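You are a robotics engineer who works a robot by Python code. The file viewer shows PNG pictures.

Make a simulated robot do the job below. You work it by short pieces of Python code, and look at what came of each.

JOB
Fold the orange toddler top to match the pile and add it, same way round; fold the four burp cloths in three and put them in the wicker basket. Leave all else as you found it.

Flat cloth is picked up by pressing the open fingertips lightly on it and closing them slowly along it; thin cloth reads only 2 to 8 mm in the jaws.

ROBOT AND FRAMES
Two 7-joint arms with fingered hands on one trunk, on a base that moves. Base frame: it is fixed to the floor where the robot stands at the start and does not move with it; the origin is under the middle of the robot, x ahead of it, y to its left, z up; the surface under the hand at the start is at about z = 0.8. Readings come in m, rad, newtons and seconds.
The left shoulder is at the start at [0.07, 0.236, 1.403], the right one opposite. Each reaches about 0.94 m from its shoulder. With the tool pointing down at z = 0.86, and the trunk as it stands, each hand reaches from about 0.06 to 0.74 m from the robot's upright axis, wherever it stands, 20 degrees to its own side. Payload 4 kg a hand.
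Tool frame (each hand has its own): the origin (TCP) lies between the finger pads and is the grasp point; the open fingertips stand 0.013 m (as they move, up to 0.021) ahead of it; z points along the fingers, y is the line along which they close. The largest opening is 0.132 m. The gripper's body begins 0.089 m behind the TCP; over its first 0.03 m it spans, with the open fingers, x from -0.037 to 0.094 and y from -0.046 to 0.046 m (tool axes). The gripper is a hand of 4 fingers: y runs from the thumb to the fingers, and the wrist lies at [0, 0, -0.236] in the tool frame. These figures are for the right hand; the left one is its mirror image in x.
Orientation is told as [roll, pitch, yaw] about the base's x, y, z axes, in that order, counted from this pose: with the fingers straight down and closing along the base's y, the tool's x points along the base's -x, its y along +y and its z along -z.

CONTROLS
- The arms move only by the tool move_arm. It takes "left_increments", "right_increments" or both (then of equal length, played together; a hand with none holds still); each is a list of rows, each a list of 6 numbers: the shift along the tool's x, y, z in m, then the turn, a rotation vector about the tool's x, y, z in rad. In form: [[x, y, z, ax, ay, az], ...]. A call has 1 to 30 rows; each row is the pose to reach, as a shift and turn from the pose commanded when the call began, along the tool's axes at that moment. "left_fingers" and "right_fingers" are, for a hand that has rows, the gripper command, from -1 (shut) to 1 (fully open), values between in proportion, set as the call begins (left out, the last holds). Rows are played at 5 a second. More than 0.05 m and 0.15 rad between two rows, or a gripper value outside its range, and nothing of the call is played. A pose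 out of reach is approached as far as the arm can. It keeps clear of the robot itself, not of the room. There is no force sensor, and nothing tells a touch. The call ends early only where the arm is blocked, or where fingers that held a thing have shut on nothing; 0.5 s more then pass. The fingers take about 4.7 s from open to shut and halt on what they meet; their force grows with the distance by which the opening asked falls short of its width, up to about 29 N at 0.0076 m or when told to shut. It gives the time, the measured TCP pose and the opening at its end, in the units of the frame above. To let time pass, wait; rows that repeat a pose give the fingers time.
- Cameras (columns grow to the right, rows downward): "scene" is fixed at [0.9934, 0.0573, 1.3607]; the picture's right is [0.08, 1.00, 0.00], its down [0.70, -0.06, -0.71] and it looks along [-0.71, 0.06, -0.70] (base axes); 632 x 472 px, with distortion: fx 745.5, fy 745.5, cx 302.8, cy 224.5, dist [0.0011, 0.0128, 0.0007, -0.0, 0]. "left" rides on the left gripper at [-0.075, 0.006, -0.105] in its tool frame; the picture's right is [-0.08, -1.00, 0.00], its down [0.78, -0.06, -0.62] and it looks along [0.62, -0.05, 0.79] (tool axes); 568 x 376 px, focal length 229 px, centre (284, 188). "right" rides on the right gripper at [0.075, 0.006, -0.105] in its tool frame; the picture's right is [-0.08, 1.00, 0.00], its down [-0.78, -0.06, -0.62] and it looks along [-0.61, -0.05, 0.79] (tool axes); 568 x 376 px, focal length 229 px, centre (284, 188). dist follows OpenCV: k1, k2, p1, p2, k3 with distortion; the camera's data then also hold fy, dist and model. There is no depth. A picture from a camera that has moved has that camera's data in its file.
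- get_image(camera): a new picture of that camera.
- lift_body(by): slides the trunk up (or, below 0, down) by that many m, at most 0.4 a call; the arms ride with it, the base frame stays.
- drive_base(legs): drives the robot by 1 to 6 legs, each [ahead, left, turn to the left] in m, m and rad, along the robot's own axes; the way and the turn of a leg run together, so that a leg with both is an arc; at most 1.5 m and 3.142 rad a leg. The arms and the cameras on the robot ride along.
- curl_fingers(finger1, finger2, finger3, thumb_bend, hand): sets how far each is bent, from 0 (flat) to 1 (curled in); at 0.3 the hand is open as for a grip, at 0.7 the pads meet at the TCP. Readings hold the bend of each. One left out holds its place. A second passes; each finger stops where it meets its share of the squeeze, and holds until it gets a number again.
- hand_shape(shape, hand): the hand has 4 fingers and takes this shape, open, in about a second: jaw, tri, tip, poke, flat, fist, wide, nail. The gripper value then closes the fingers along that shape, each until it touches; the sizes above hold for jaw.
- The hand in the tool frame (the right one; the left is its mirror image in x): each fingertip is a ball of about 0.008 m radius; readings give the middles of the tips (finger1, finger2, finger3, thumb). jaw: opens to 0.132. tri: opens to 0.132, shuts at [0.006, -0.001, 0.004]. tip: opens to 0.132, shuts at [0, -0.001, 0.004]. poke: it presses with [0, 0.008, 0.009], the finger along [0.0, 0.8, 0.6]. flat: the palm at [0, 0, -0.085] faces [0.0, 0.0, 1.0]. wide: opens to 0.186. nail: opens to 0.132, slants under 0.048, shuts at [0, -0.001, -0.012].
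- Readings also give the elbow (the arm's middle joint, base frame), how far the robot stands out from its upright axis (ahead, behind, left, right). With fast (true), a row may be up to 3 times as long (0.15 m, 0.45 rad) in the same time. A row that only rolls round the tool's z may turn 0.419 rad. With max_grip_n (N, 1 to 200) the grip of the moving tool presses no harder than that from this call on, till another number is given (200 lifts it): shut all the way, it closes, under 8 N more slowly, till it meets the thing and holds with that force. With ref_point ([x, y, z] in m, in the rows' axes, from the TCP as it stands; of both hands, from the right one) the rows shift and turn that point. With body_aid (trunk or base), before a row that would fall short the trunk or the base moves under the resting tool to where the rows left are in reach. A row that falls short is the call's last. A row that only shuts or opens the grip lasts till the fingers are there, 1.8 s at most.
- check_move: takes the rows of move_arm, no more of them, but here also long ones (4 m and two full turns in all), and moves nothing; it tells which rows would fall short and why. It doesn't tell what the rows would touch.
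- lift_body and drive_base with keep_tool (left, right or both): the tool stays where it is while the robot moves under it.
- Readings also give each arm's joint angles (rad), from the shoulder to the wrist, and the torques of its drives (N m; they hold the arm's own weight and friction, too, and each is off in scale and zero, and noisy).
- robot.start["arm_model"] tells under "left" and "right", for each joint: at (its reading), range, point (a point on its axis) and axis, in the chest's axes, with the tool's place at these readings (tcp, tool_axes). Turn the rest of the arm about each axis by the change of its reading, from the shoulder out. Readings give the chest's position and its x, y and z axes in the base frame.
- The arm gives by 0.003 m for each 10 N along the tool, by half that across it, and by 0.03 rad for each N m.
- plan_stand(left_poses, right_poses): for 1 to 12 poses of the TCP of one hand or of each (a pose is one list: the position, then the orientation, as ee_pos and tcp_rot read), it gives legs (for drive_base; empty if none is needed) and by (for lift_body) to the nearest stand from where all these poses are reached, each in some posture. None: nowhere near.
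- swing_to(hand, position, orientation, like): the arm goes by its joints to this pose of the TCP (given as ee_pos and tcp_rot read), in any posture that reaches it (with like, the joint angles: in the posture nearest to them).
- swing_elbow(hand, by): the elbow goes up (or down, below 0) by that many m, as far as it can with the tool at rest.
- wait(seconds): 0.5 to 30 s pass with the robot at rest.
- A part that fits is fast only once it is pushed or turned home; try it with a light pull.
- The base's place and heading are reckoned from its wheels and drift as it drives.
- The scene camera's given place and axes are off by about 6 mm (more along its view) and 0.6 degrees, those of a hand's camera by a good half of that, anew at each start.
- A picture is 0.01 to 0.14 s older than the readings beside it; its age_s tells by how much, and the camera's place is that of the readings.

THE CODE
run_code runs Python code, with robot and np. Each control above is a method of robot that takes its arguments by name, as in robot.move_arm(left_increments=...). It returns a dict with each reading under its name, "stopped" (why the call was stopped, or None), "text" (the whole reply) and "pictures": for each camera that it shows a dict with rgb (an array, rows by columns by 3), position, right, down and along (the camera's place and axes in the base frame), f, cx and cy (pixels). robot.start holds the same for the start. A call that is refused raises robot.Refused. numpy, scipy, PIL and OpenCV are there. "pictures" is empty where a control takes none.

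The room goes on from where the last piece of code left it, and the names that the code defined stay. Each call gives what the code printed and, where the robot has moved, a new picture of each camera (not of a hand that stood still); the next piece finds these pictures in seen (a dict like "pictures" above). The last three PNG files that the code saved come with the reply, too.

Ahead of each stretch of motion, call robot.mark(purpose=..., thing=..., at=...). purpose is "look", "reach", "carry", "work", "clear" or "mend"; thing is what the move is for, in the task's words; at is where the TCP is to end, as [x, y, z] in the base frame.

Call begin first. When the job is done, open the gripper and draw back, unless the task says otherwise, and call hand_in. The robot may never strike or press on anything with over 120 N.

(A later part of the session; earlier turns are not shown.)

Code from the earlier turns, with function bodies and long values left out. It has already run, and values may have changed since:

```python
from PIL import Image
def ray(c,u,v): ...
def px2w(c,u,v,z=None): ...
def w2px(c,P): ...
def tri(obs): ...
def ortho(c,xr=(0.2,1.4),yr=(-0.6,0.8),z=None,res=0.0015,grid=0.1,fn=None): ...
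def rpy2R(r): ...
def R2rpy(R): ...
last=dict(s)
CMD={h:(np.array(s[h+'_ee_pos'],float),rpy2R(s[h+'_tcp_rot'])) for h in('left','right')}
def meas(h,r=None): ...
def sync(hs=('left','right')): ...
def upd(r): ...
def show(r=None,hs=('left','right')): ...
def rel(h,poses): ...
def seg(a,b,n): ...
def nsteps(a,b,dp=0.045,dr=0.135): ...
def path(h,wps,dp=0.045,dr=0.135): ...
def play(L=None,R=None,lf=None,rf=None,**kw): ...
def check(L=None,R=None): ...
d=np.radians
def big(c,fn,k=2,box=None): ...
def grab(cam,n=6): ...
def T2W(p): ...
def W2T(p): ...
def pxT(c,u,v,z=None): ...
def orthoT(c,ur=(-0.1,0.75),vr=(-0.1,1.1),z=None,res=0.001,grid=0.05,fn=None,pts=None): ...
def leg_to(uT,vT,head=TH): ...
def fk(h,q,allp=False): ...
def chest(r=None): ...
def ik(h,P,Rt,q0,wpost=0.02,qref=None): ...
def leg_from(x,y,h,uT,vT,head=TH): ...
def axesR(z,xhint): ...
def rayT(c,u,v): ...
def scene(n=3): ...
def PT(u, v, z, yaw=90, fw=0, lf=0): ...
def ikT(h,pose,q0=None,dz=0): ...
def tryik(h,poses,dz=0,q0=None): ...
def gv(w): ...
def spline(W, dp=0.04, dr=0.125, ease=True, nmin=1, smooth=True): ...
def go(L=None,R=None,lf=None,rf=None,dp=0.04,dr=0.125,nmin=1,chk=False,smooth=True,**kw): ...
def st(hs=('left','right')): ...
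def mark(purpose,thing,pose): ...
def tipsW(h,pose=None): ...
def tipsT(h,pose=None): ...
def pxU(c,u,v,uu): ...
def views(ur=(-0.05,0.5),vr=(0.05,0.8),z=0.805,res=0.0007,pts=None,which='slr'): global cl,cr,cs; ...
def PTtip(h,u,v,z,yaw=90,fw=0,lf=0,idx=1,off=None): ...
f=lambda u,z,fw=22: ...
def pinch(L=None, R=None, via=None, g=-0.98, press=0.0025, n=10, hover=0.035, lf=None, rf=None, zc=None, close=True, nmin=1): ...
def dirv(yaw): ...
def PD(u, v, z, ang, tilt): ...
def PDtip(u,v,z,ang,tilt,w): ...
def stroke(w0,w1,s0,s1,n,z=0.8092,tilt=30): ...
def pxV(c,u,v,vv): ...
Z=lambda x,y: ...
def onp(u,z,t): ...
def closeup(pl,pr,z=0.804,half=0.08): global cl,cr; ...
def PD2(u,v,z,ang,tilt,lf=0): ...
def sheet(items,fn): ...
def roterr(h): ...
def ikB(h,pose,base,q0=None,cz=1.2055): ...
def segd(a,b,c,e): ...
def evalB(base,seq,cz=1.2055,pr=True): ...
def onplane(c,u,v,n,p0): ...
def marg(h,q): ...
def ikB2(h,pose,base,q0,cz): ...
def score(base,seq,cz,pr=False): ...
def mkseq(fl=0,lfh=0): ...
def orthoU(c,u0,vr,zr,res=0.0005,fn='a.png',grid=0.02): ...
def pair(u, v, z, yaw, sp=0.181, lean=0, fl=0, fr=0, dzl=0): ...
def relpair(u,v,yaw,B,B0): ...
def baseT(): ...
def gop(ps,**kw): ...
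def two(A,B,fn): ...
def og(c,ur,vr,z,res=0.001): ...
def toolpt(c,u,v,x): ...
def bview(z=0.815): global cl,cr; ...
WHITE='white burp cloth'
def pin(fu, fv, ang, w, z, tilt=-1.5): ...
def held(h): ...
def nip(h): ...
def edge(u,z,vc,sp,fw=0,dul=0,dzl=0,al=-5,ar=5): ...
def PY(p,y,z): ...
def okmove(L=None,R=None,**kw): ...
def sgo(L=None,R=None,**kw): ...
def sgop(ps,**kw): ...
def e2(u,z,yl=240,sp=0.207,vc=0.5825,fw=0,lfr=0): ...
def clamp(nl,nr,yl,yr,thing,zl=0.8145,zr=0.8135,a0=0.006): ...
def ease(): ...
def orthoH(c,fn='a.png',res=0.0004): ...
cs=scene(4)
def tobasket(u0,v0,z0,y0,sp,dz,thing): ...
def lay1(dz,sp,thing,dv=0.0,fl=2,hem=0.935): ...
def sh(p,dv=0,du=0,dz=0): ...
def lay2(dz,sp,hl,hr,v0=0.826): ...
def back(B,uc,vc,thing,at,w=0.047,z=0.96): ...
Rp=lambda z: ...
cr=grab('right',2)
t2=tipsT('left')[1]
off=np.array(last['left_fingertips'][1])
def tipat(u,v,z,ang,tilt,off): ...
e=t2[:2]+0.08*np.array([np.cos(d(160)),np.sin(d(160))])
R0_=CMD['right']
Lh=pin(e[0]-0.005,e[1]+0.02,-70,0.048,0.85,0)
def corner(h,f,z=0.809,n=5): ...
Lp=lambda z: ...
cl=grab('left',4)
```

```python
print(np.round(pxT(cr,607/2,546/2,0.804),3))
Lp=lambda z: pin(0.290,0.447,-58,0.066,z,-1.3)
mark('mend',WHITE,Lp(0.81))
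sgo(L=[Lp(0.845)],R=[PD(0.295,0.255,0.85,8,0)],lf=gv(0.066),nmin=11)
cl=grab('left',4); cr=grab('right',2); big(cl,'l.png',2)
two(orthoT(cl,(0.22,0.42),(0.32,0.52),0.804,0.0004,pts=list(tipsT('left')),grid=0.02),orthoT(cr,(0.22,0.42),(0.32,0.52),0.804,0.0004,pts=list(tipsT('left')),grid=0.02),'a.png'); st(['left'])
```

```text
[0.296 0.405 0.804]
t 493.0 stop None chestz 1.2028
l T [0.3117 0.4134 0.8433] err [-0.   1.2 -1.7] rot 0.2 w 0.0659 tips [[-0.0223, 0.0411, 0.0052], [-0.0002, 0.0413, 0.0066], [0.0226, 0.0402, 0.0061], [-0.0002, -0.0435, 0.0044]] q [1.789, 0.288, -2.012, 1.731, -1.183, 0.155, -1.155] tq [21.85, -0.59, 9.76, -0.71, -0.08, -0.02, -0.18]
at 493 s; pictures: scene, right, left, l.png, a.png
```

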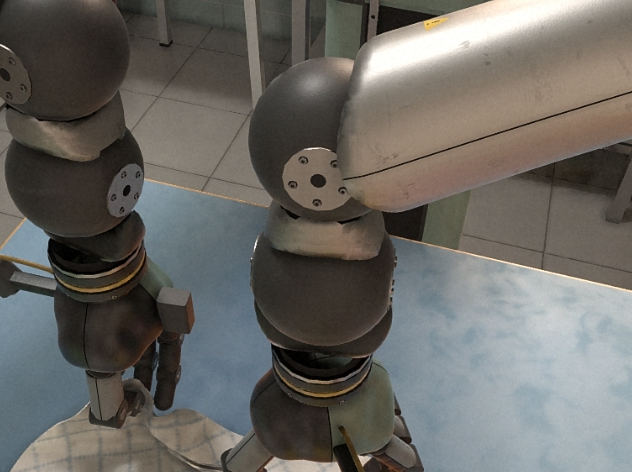

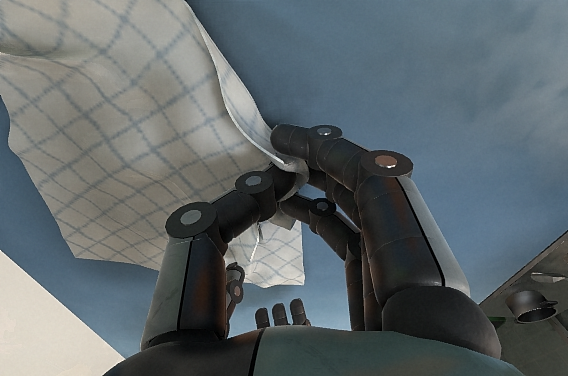

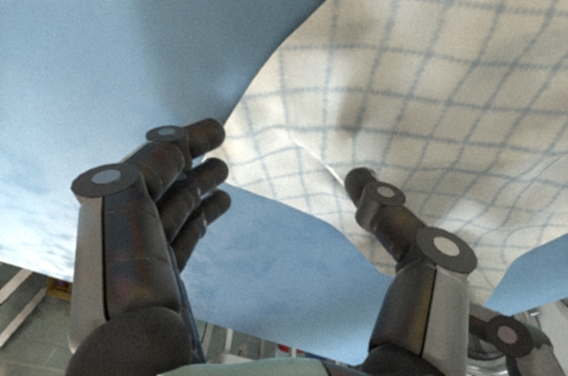

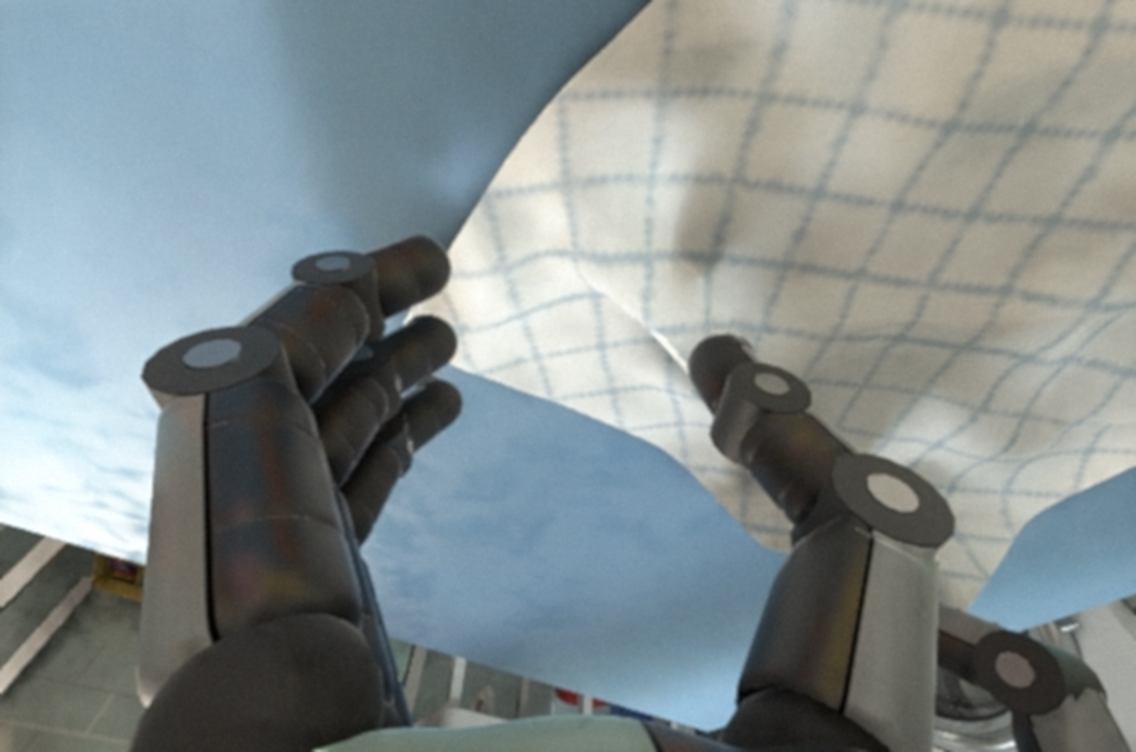

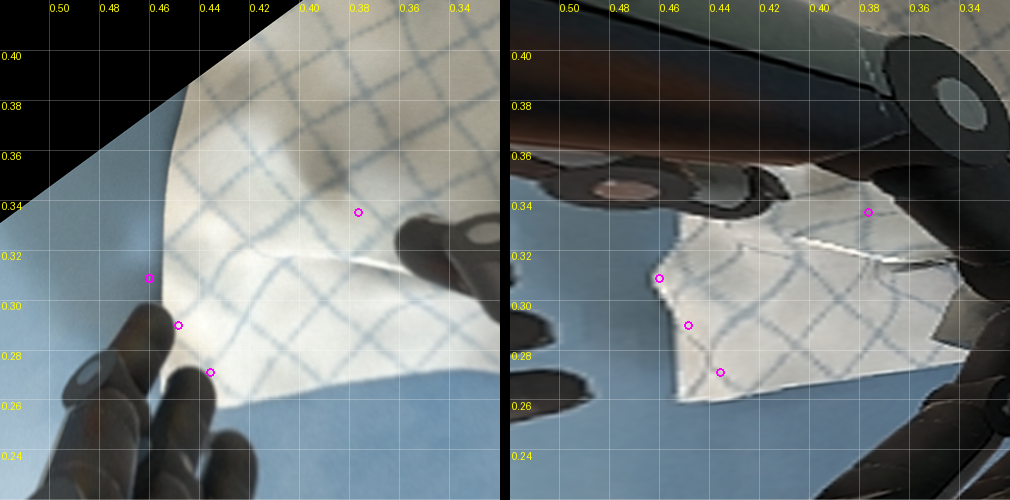

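```python
Lp=lambda z: pin(0.265,0.446,-45,0.064,z,-1.5)
sgo(L=[Lp(0.828),Lp(0.8095)],dp=0.013)
big(grab('left',2),'l.png',2); st(['left'])
play(L=[Lp(0.8095)]*8,lf=gv(0.024),max_grip_n=7); st(['left']); big(grab('left',2),'a.png',2)
```

```text
t 494.5 stop None chestz 1.2056
l T [0.2944 0.4177 0.8139] err [ 1.1 -0.   4.4] rot 0.5 w 0.0652 tips [[-0.0223, 0.0411, 0.0052], [-0.0006, 0.0412, 0.0043], [0.0233, 0.041, 0.0049], [0.0003, -0.0423, 0.0038]] q [1.716, 0.309, -2.016, 1.763, -1.166, 0.07, -0.916] tq [14.52, -1.94, 4.71, -0.12, 0.25, -0.38, -0.23]
t 497.8 stop None chestz 1.2056
l T [0.2954 0.4162 0.8126] err [ 2.1 -1.5  3.1] rot 0.9 w 0.0267 tips [[-0.0239, 0.0097, 0.0042], [0.0003, 0.0118, 0.0036], [0.0231, 0.0132, 0.0038], [-0.0001, -0.0252, 0.0023]] q [1.714, 0.311, -2.016, 1.765, -1.161, 0.063, -0.913] tq [14.95, -0.88, 4.5, 1.24, -0.92, 0.52, -0.21]
at 498 s; pictures: scene, left, l.png, a.png
```

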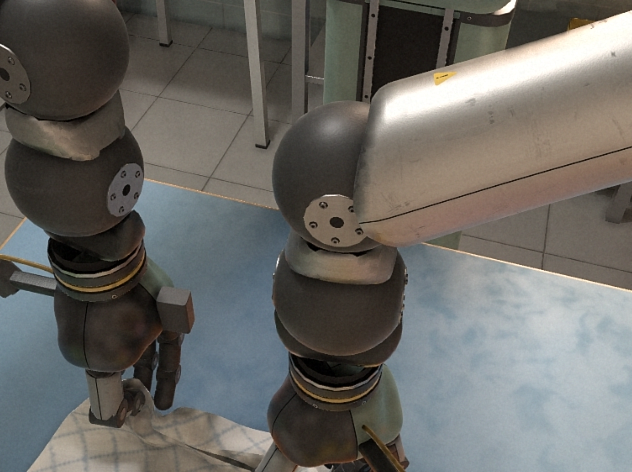

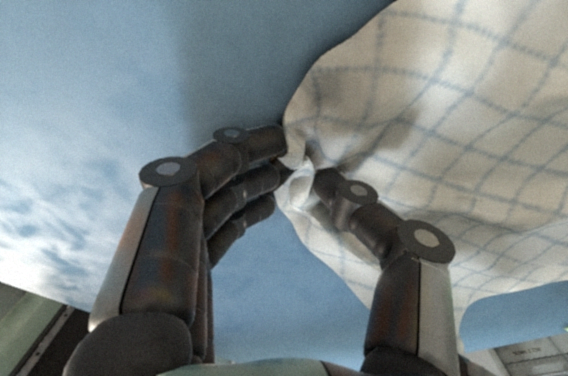

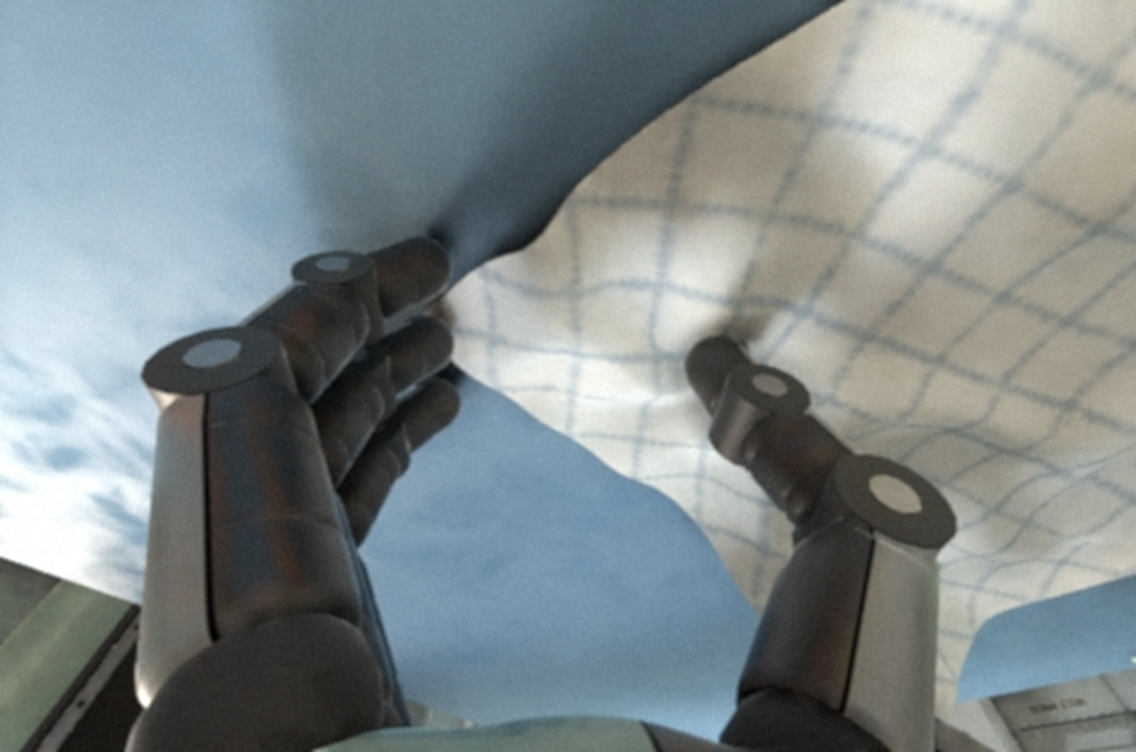

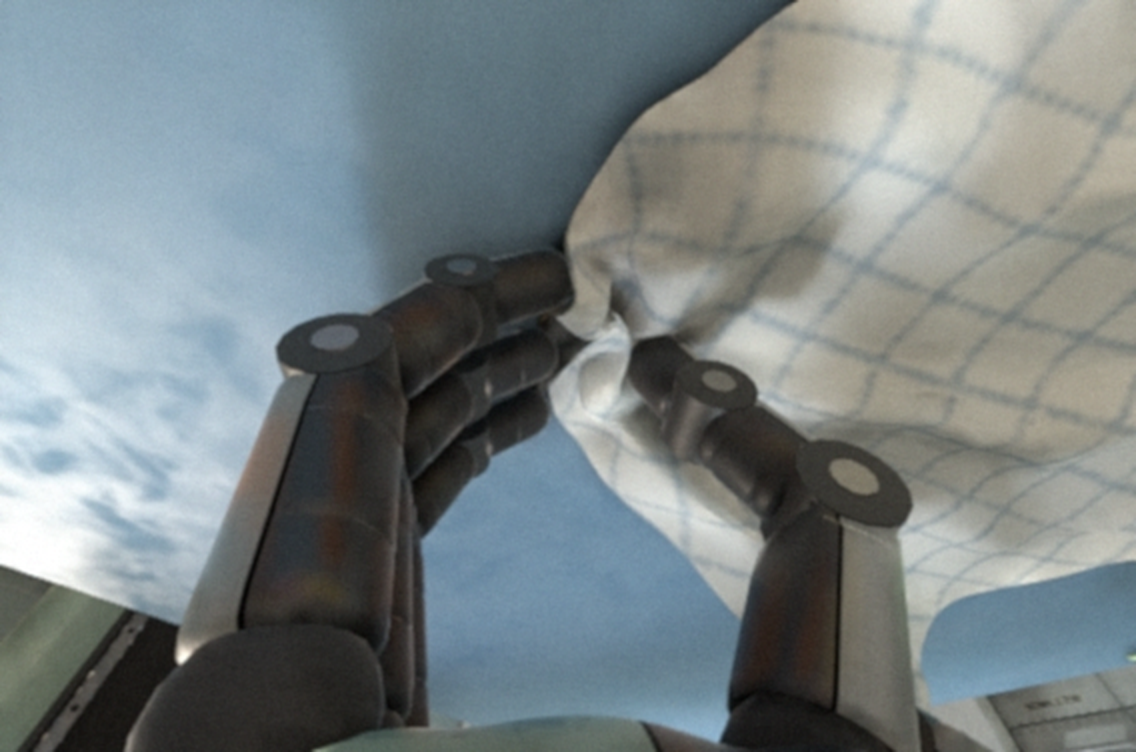

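```python
play(L=[Lp(0.811)]*6,lf=-0.98,max_grip_n=15); st(['left']); print(held('left')); big(grab('left',2),'a.png',2)
if held('left')>0.016:
    mark('work',WHITE,PD(0.40,0.50,1.05,-30,0))
    sgo(L=[PD(0.295,0.419,0.83,-45,-1),PD(0.305,0.44,0.865,-40,0)],R=[PD(0.296,0.256,0.855,8,0),PD(0.30,0.26,0.868,8,0)],dp=0.014)
    st(); print(held('left'),held('right')); big(grab('left',3),'l.png',2); big(scene(2),'s.png',1.6)
```

```text
t 500.0 stop None chestz 1.2056
l T [0.2937 0.418  0.8125] err [0.4 0.3 1.5] rot 0.2 w 0.007 tips [[-0.0229, -0.0029, 0.0018], [0.0003, 0.0045, 0.0041], [0.0236, 0.0007, 0.0018], [-0.0002, -0.0124, 0.0014]] q [1.716, 0.305, -2.018, 1.761, -1.169, 0.07, -0.913] tq [17.4, -2.16, 6.7, 0.42, 0.15, 0.22, -0.21]
0.0171
t 501.9 stop None chestz 1.2055
l T [0.3055 0.4413 0.8634] err [ 0.5  1.3 -1.6] rot 0.2 w 0.0001 tips [[-0.0234, -0.008, 0.001], [-0.0003, 0.0063, 0.0063], [0.0231, -0.0055, 0.0013], [-0.0003, -0.0112, 0.0011]] q [1.801, 0.403, -1.965, 1.826, -1.225, 0.127, -0.864] tq [21.42, -1.21, 8.82, -1.44, -0.74, 0.06, -0.18]
r T [0.3018 0.2611 0.8679] err [ 1.8  1.1 -0.1] rot 0.3 w 0.0008 tips [[0.0234, 0.0, 0.0026], [0.0, 0.0128, 0.0063], [-0.0237, 0.0012, 0.0017], [-0.0005, -0.0037, 0.001]] q [1.798, 0.394, -1.943, 1.831, -1.241, 0.127, -0.3] tq [18.93, 0.77, 7.97, -0.76, -0.52, -0.13, 0.1]
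0.0183 0.0173
at 503 s; pictures: scene, right, left, a.png, l.png, s.png
```

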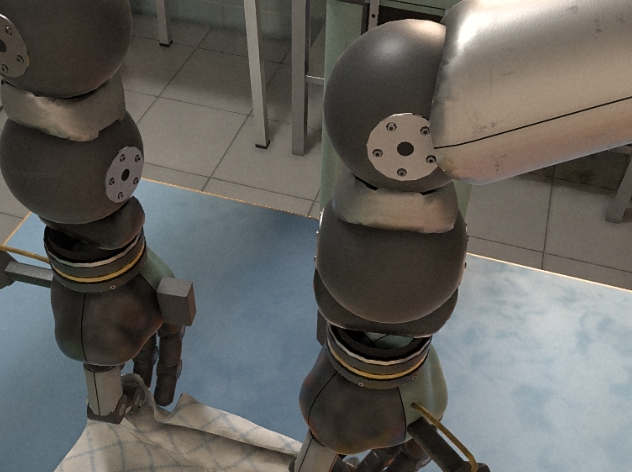

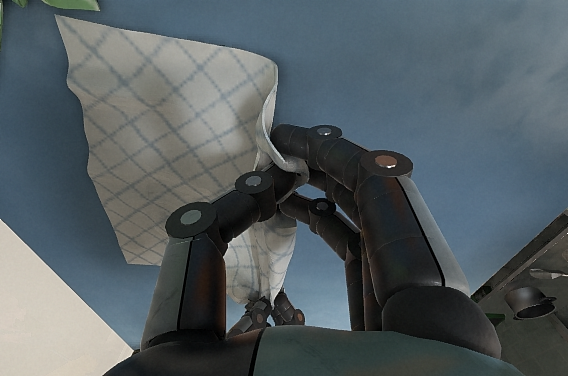

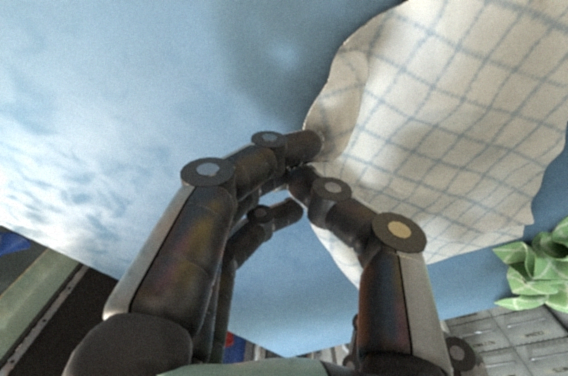

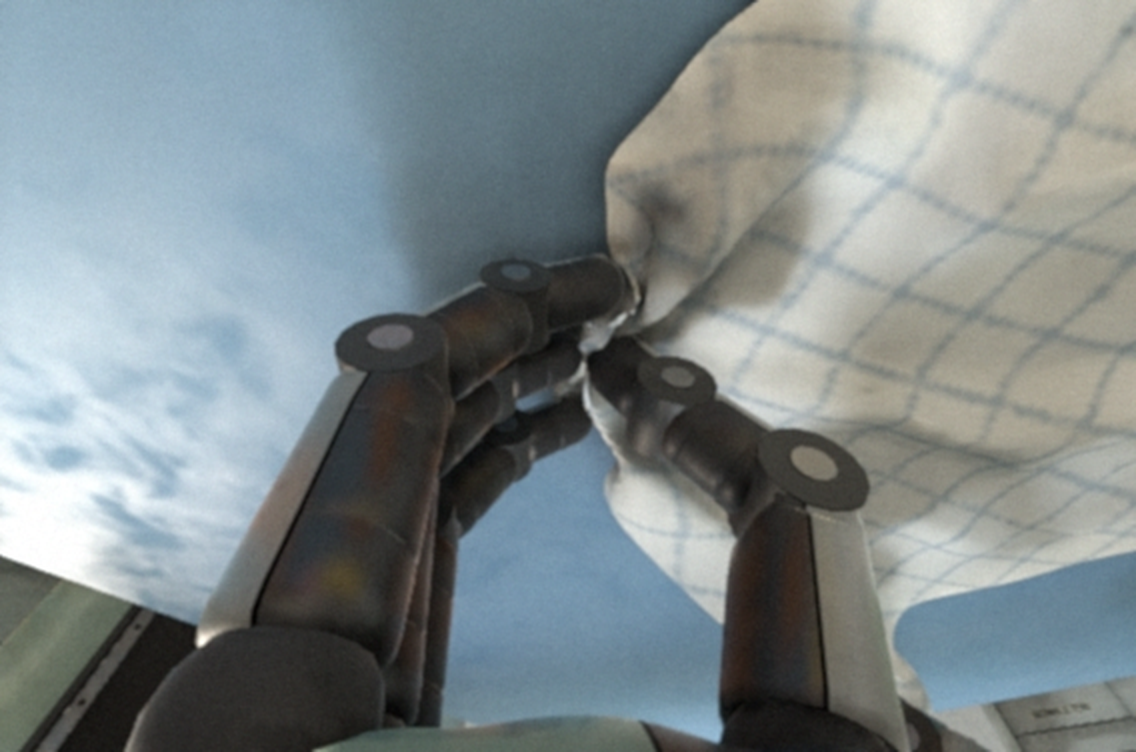

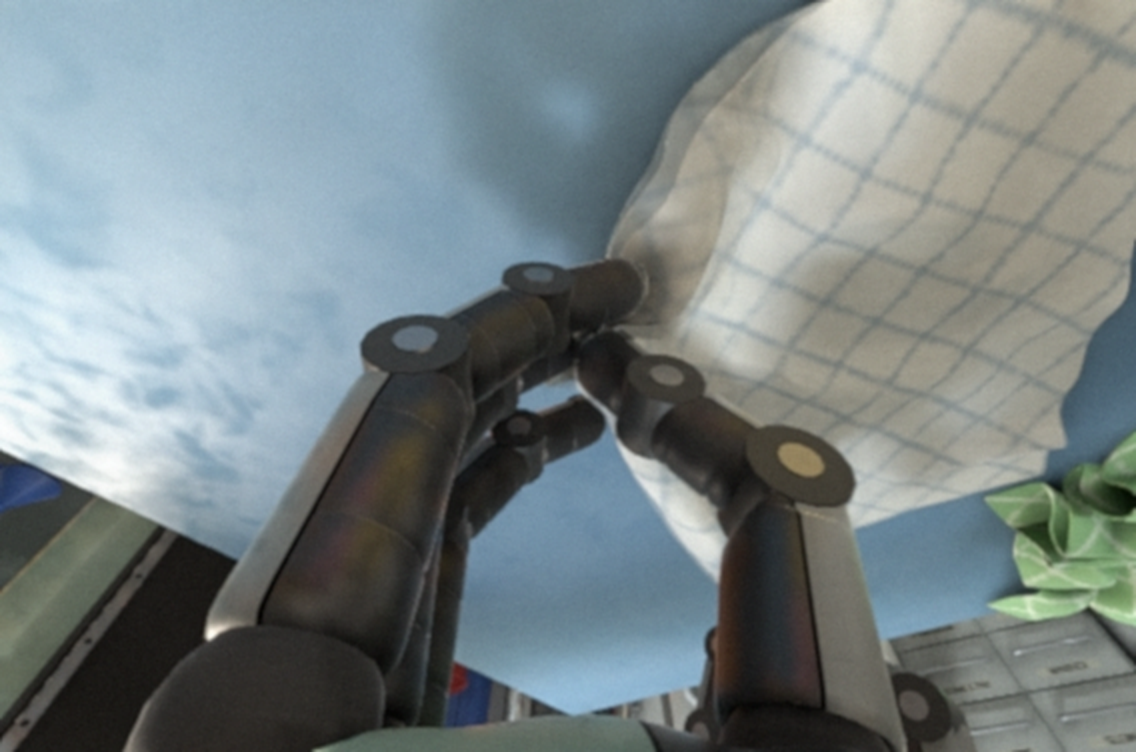

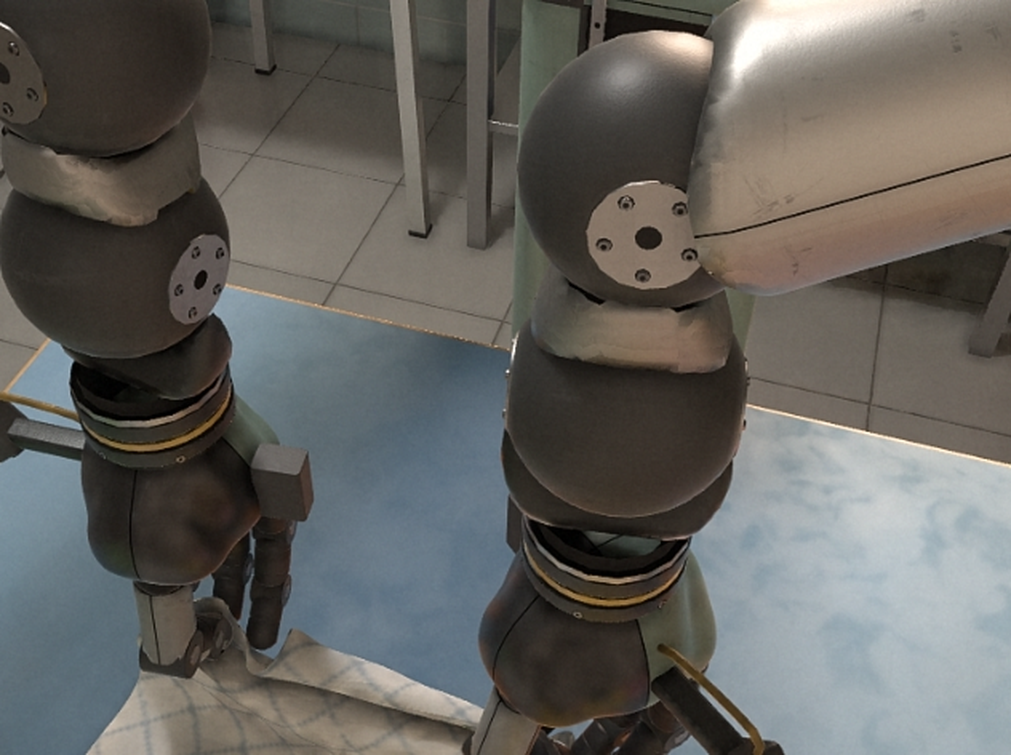

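```python
ease()
def e3(u,z,vc,sp,al,ar,fw=0): return [PD(u,vc+sp/2,z,al,fw),PD(u,vc-sp/2,z,ar,fw)]
ps=[e3(0.345,0.94,0.362,0.188,-32,10),e3(0.40,1.02,0.378,0.194,-25,10),e3(0.385,1.0,0.385,0.195,-22,10),e3(0.30,0.935,0.385,0.195,-20,10),e3(0.235,0.885,0.385,0.195,-20,10),e3(0.20,0.872,0.385,0.195,-20,10)]
sgop(ps,dp=0.02,dr=0.09); st(); print(held('left'),held('right'))
def tview(ur,vr,z=0.805):
    global cl,cr,cs
    cl=grab('left',4); cr=grab('right',2); cs=scene(2)
    two(orthoT(cl,ur,vr,z,0.0007,grid=0.02),orthoT(cr,ur,vr,z,0.0007,grid=0.02),'a.png'); two(Image.fromarray(cl['rgb']),Image.fromarray(cr['rgb']),'l.png'); orthoT(cs,ur,vr,z,0.0006,grid=0.02,fn='s.png')
tview((0.1,0.5),(0.19,0.59))
```

```text
right 0.0177 [[0.0231, 0.0103, 0.0059], [0.0, 0.0128, 0.0063], [-0.022, 0.0121, 0.005], [-0.0004, -0.0035, -0.0006]]
left 0.0165 [[-0.0231, 0.0073, 0.0051], [-0.0003, 0.006, 0.0071], [0.0229, 0.0108, 0.0052], [0.0001, -0.0095, 0.0016]]
t 509.9 stop None chestz 1.2039
l T [0.2011 0.483  0.8707] err [ 1.1  0.5 -1.3] rot 0.4 w 0.016 tips [[-0.023, 0.0104, 0.0051], [-0.0003, 0.006, 0.0071], [0.0234, 0.0111, 0.0052], [0.0008, -0.0084, 0.0009]] q [1.927, 0.552, -2.059, 2.265, -1.154, 0.04, -0.267] tq [17.23, -1.67, 7.0, 0.0, -1.46, 0.2, -0.19]
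r T [0.2023 0.2888 0.8731] err [2.3 1.3 1.1] rot 0.4 w 0.0127 tips [[0.0231, 0.0103, 0.0059], [0.0, 0.0128, 0.0063], [-0.024, 0.0116, 0.0059], [-0.0004, -0.0035, -0.0006]] q [1.92, 0.316, -2.012, 2.157, -1.121, 0.093, 0.042] tq [15.76, 1.89, 5.93, -0.46, -1.16, 0.19, 0.05]
0.0157 0.0177
at 510 s; pictures: scene, right, left, a.png, l.png, s.png
```

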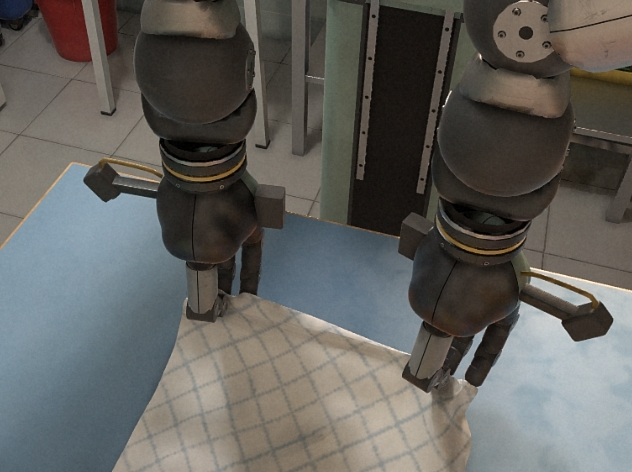

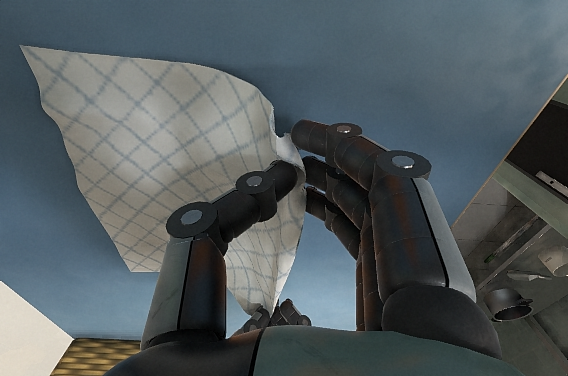

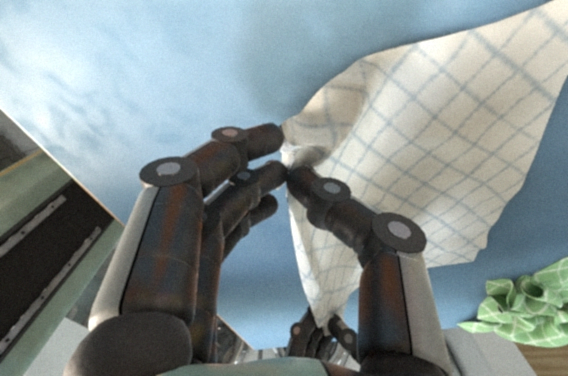

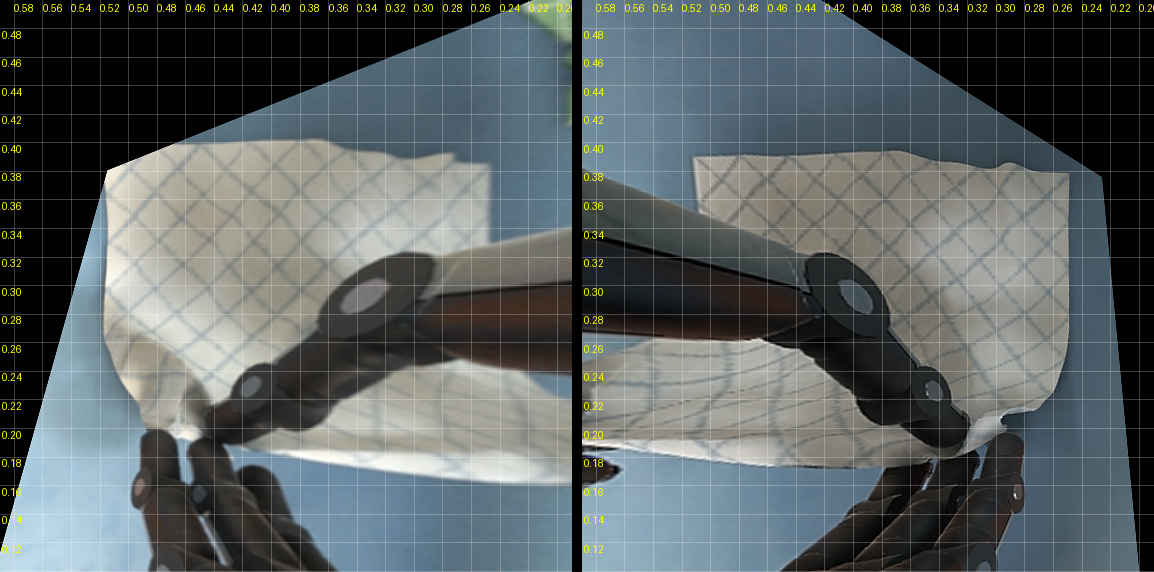

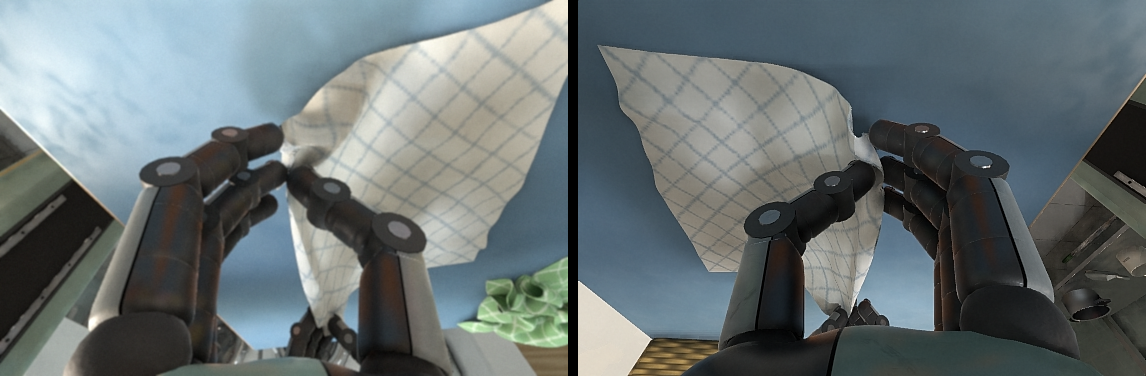

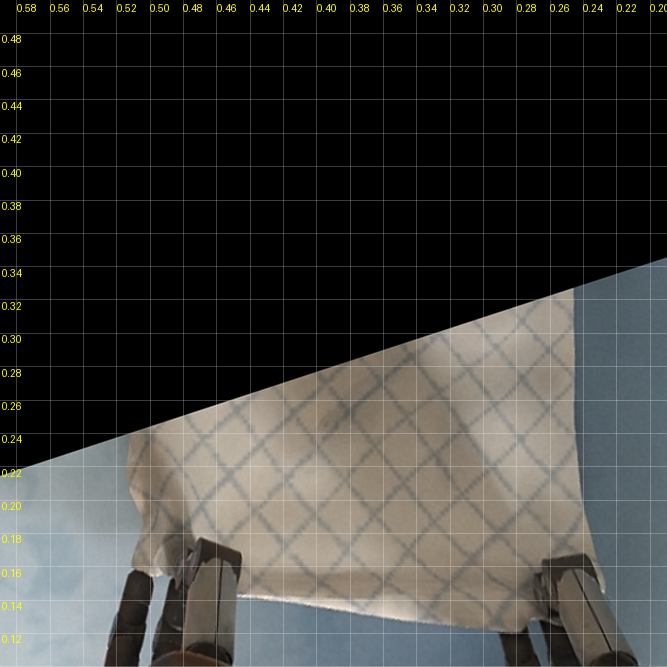

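```python
Lw=[PD(0.226,0.483,0.865,-18,0),PD(0.247,0.483,0.845,-14,0),PD(0.254,0.483,0.827,-12,0)]
Rw=[PD(0.214,0.287,0.865,8,0),PD(0.229,0.286,0.845,5,0),PD(0.234,0.285,0.826,3,0)]
sgo(L=Lw,R=Rw,dp=0.016,dr=0.09); print(held('left'),held('right')); tview((0.1,0.5),(0.19,0.59)); big(cs,'s.png',1.6)
```

```text
0.0157 0.0177
at 512 s; pictures: scene, right, left, a.png, l.png, s.png
```

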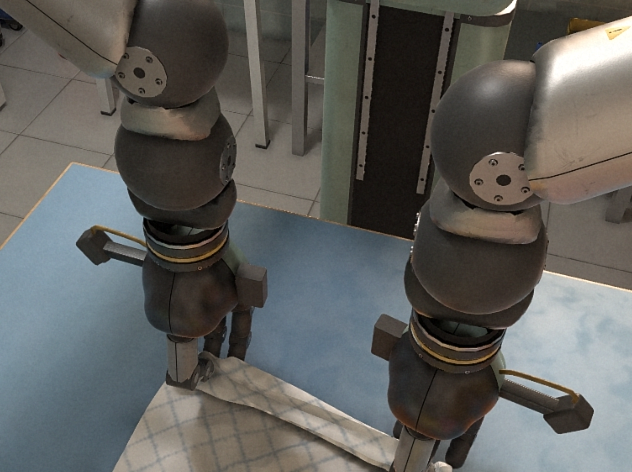

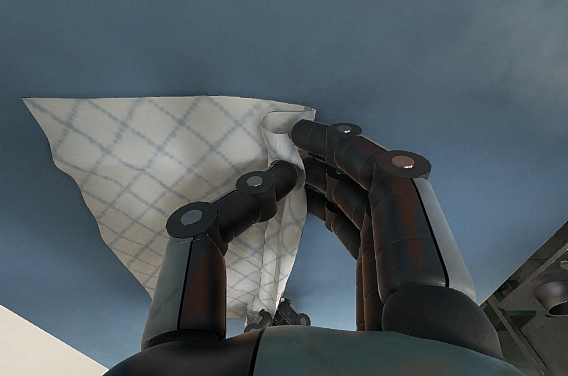

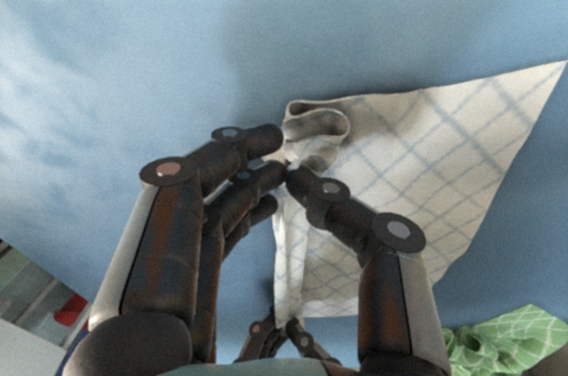

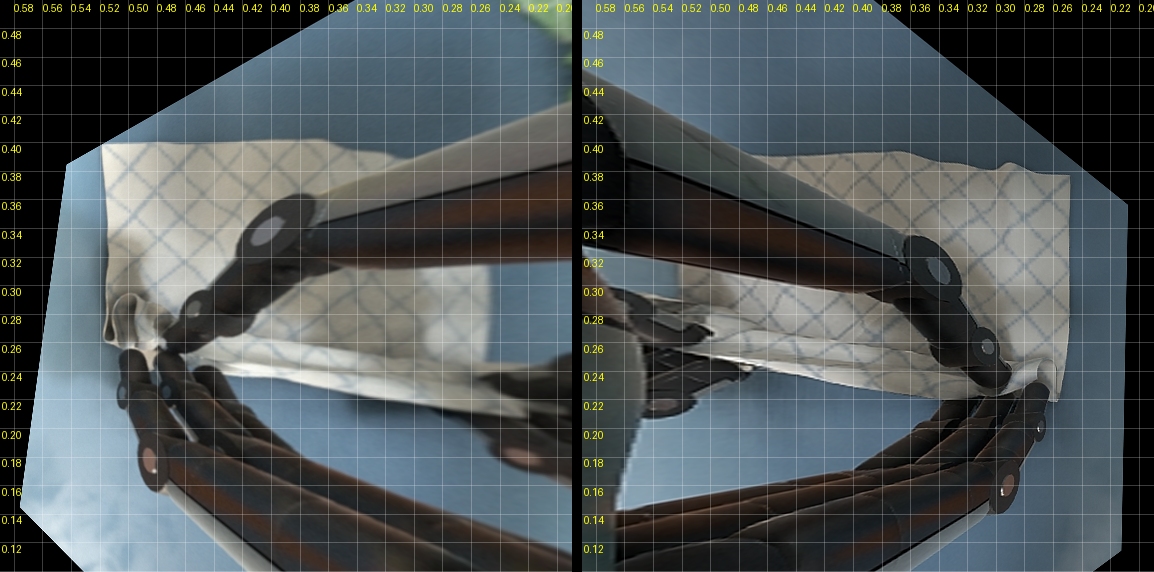

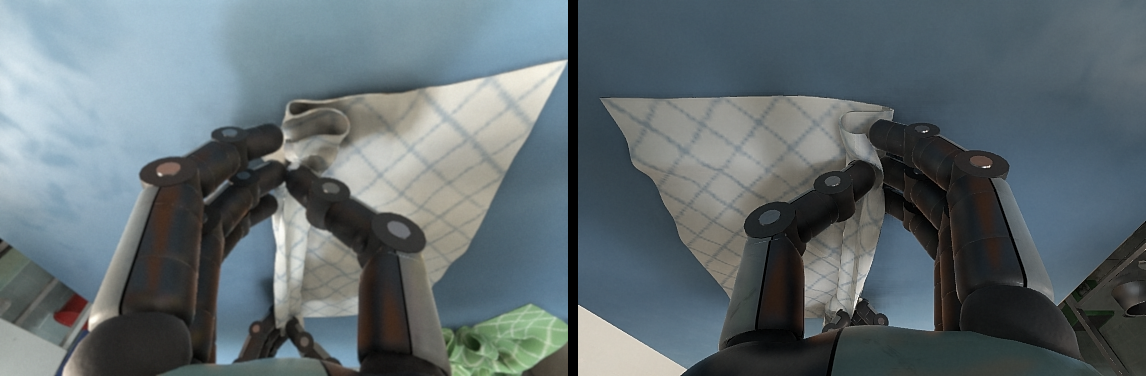

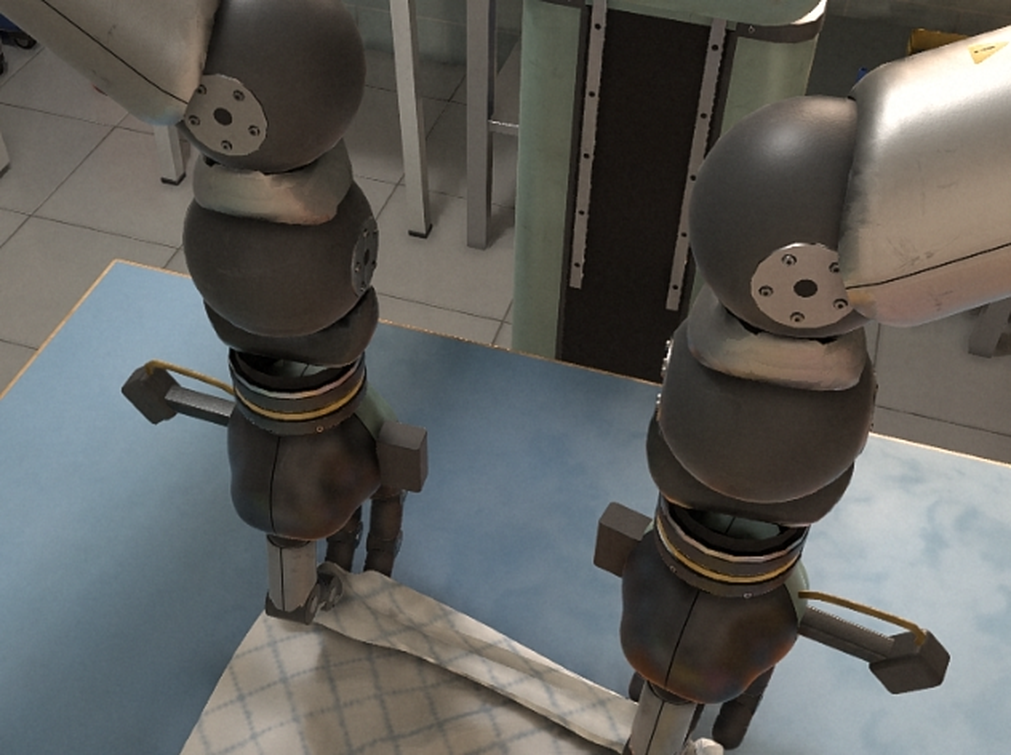

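```python
Lw=[PD(0.215,0.484,0.852,-16,0),PD(0.160,0.484,0.836,-18,0)]
Rw=[PD(0.20,0.286,0.85,6,0),PD(0.152,0.286,0.835,8,0)]
mark('mend',WHITE,Lw[-1])
sgo(L=Lw,R=Rw,dp=0.018,dr=0.09); print(held('left'),held('right')); tview((0.1,0.5),(0.19,0.59)); big(cs,'s.png',1.6)
```

```text
0.0157 0.0177
at 514 s; pictures: scene, right, left, a.png, l.png, s.png
```

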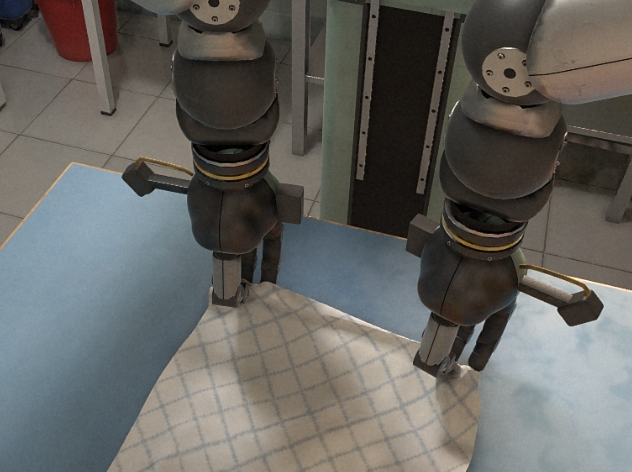

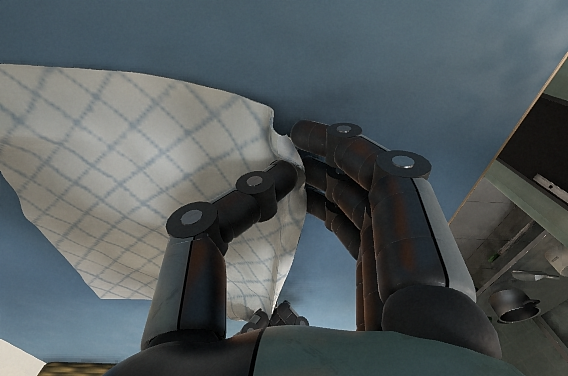

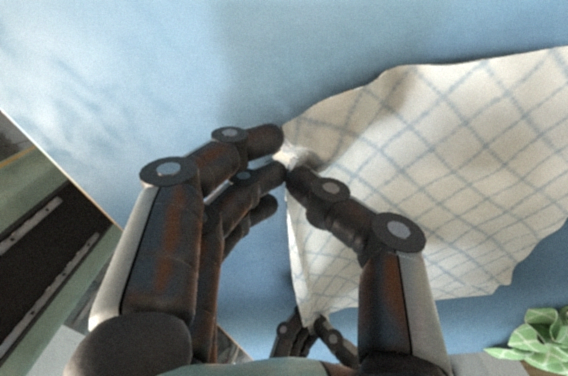

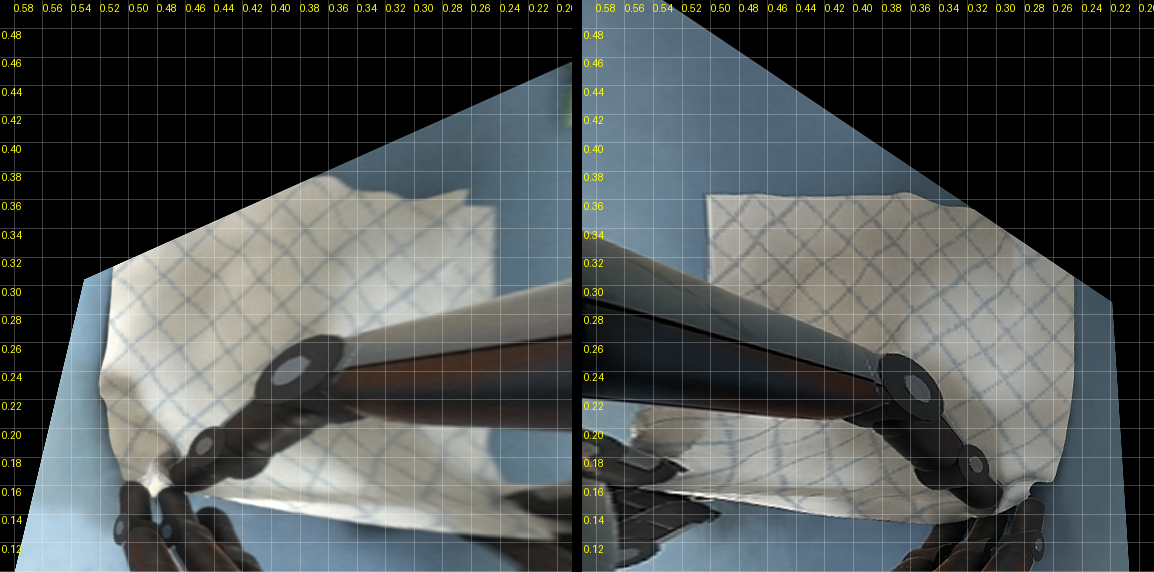

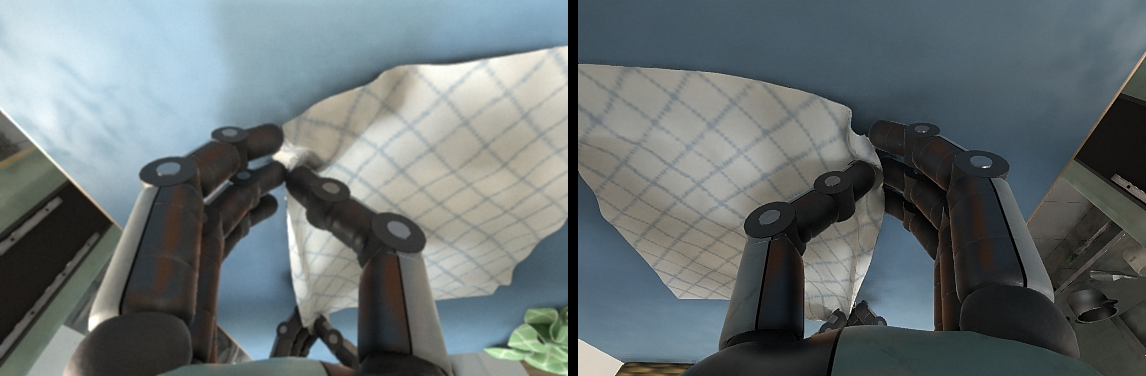

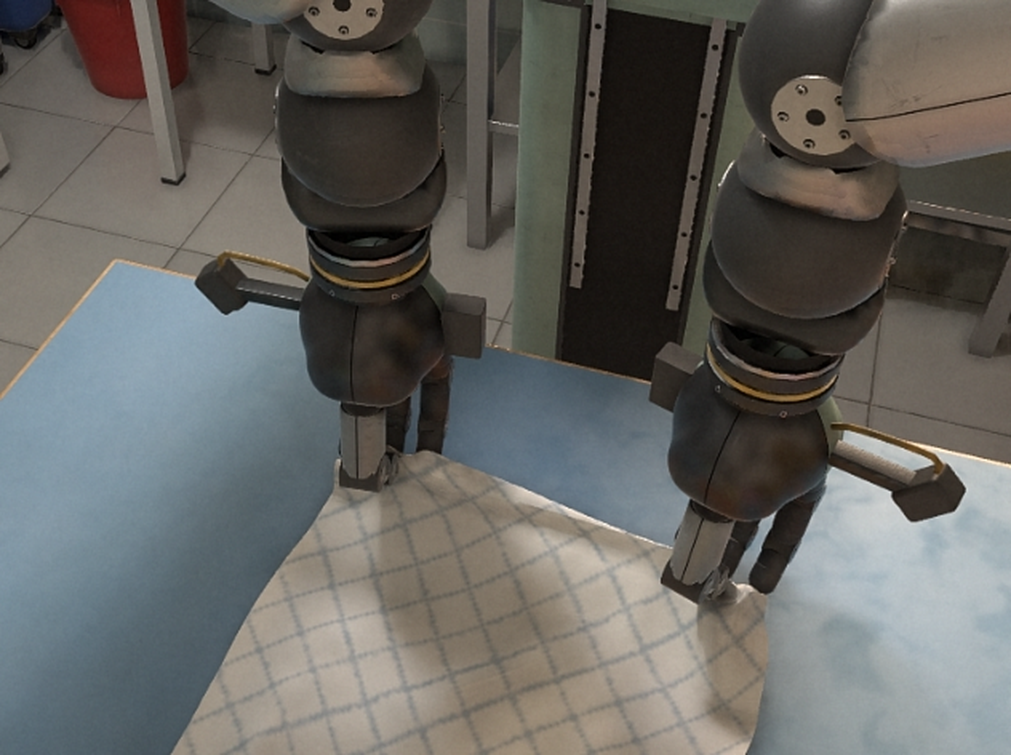

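```python
def inv(u,v,ang,w,z): return PD(u-w/2*np.cos(d(ang)),v-w/2*np.sin(d(ang)),z,ang,-0.5)
mark('work',WHITE,inv(0.158,0.484,-30,0.06,0.814))
sgo(L=[inv(0.158,0.484,-30,0,0.8145)],R=[inv(0.150,0.286,18,0,0.8135)],dp=0.012)
La,Ra=CMD['left'],CMD['right']; Le,Re=inv(0.158,0.484,-30,0.058,0.8145),inv(0.150,0.286,18,0.058,0.8135)
play(L=seg(La,Le,10)+[Le],R=seg(Ra,Re,10)+[Re],lf=gv(0.058),rf=gv(0.058))
Lw=[sh(Le,0,0.003,0.025),PD(0.23,0.475,0.875,-8,0),PD(0.268,0.468,0.87,-3,0)]
Rw=[sh(Re,0,0.003,0.025),PD(0.22,0.286,0.875,3,0),PD(0.26,0.29,0.87,-3,0)]
mark('reach',WHITE,PD(0.272,0.468,0.81,-3,0))
sgo(L=Lw,R=Rw,dp=[0.02,0.035,0.035]); st(); tview((0.05,0.45),(0.19,0.59))
```

```text
t 519.7 stop None chestz 1.2037
l T [0.2681 0.4691 0.8681] err [ 0.1  1.1 -1.9] rot 0.2 w 0.0571 tips [[-0.0231, 0.0368, 0.005], [0.0007, 0.0378, 0.0046], [0.0224, 0.0373, 0.0045], [0.0001, -0.0372, 0.0046]] q [1.901, 0.483, -2.059, 2.018, -1.147, 0.119, -0.129] tq [19.45, -1.52, 9.56, -0.61, 0.05, 0.04, -0.2]
r T [0.2614 0.2904 0.8701] err [1.4 0.4 0.1] rot 0.2 w 0.058 tips [[0.0234, 0.0382, 0.0053], [-0.0001, 0.0374, 0.0054], [-0.0234, 0.0366, 0.0045], [-0.0001, -0.038, 0.0041]] q [1.892, 0.304, -2.023, 1.948, -1.138, 0.157, 0.084] tq [17.33, 0.71, 8.03, -1.13, -0.02, 0.07, 0.1]
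at 520 s; pictures: scene, right, left, a.png, l.png, s.png
```

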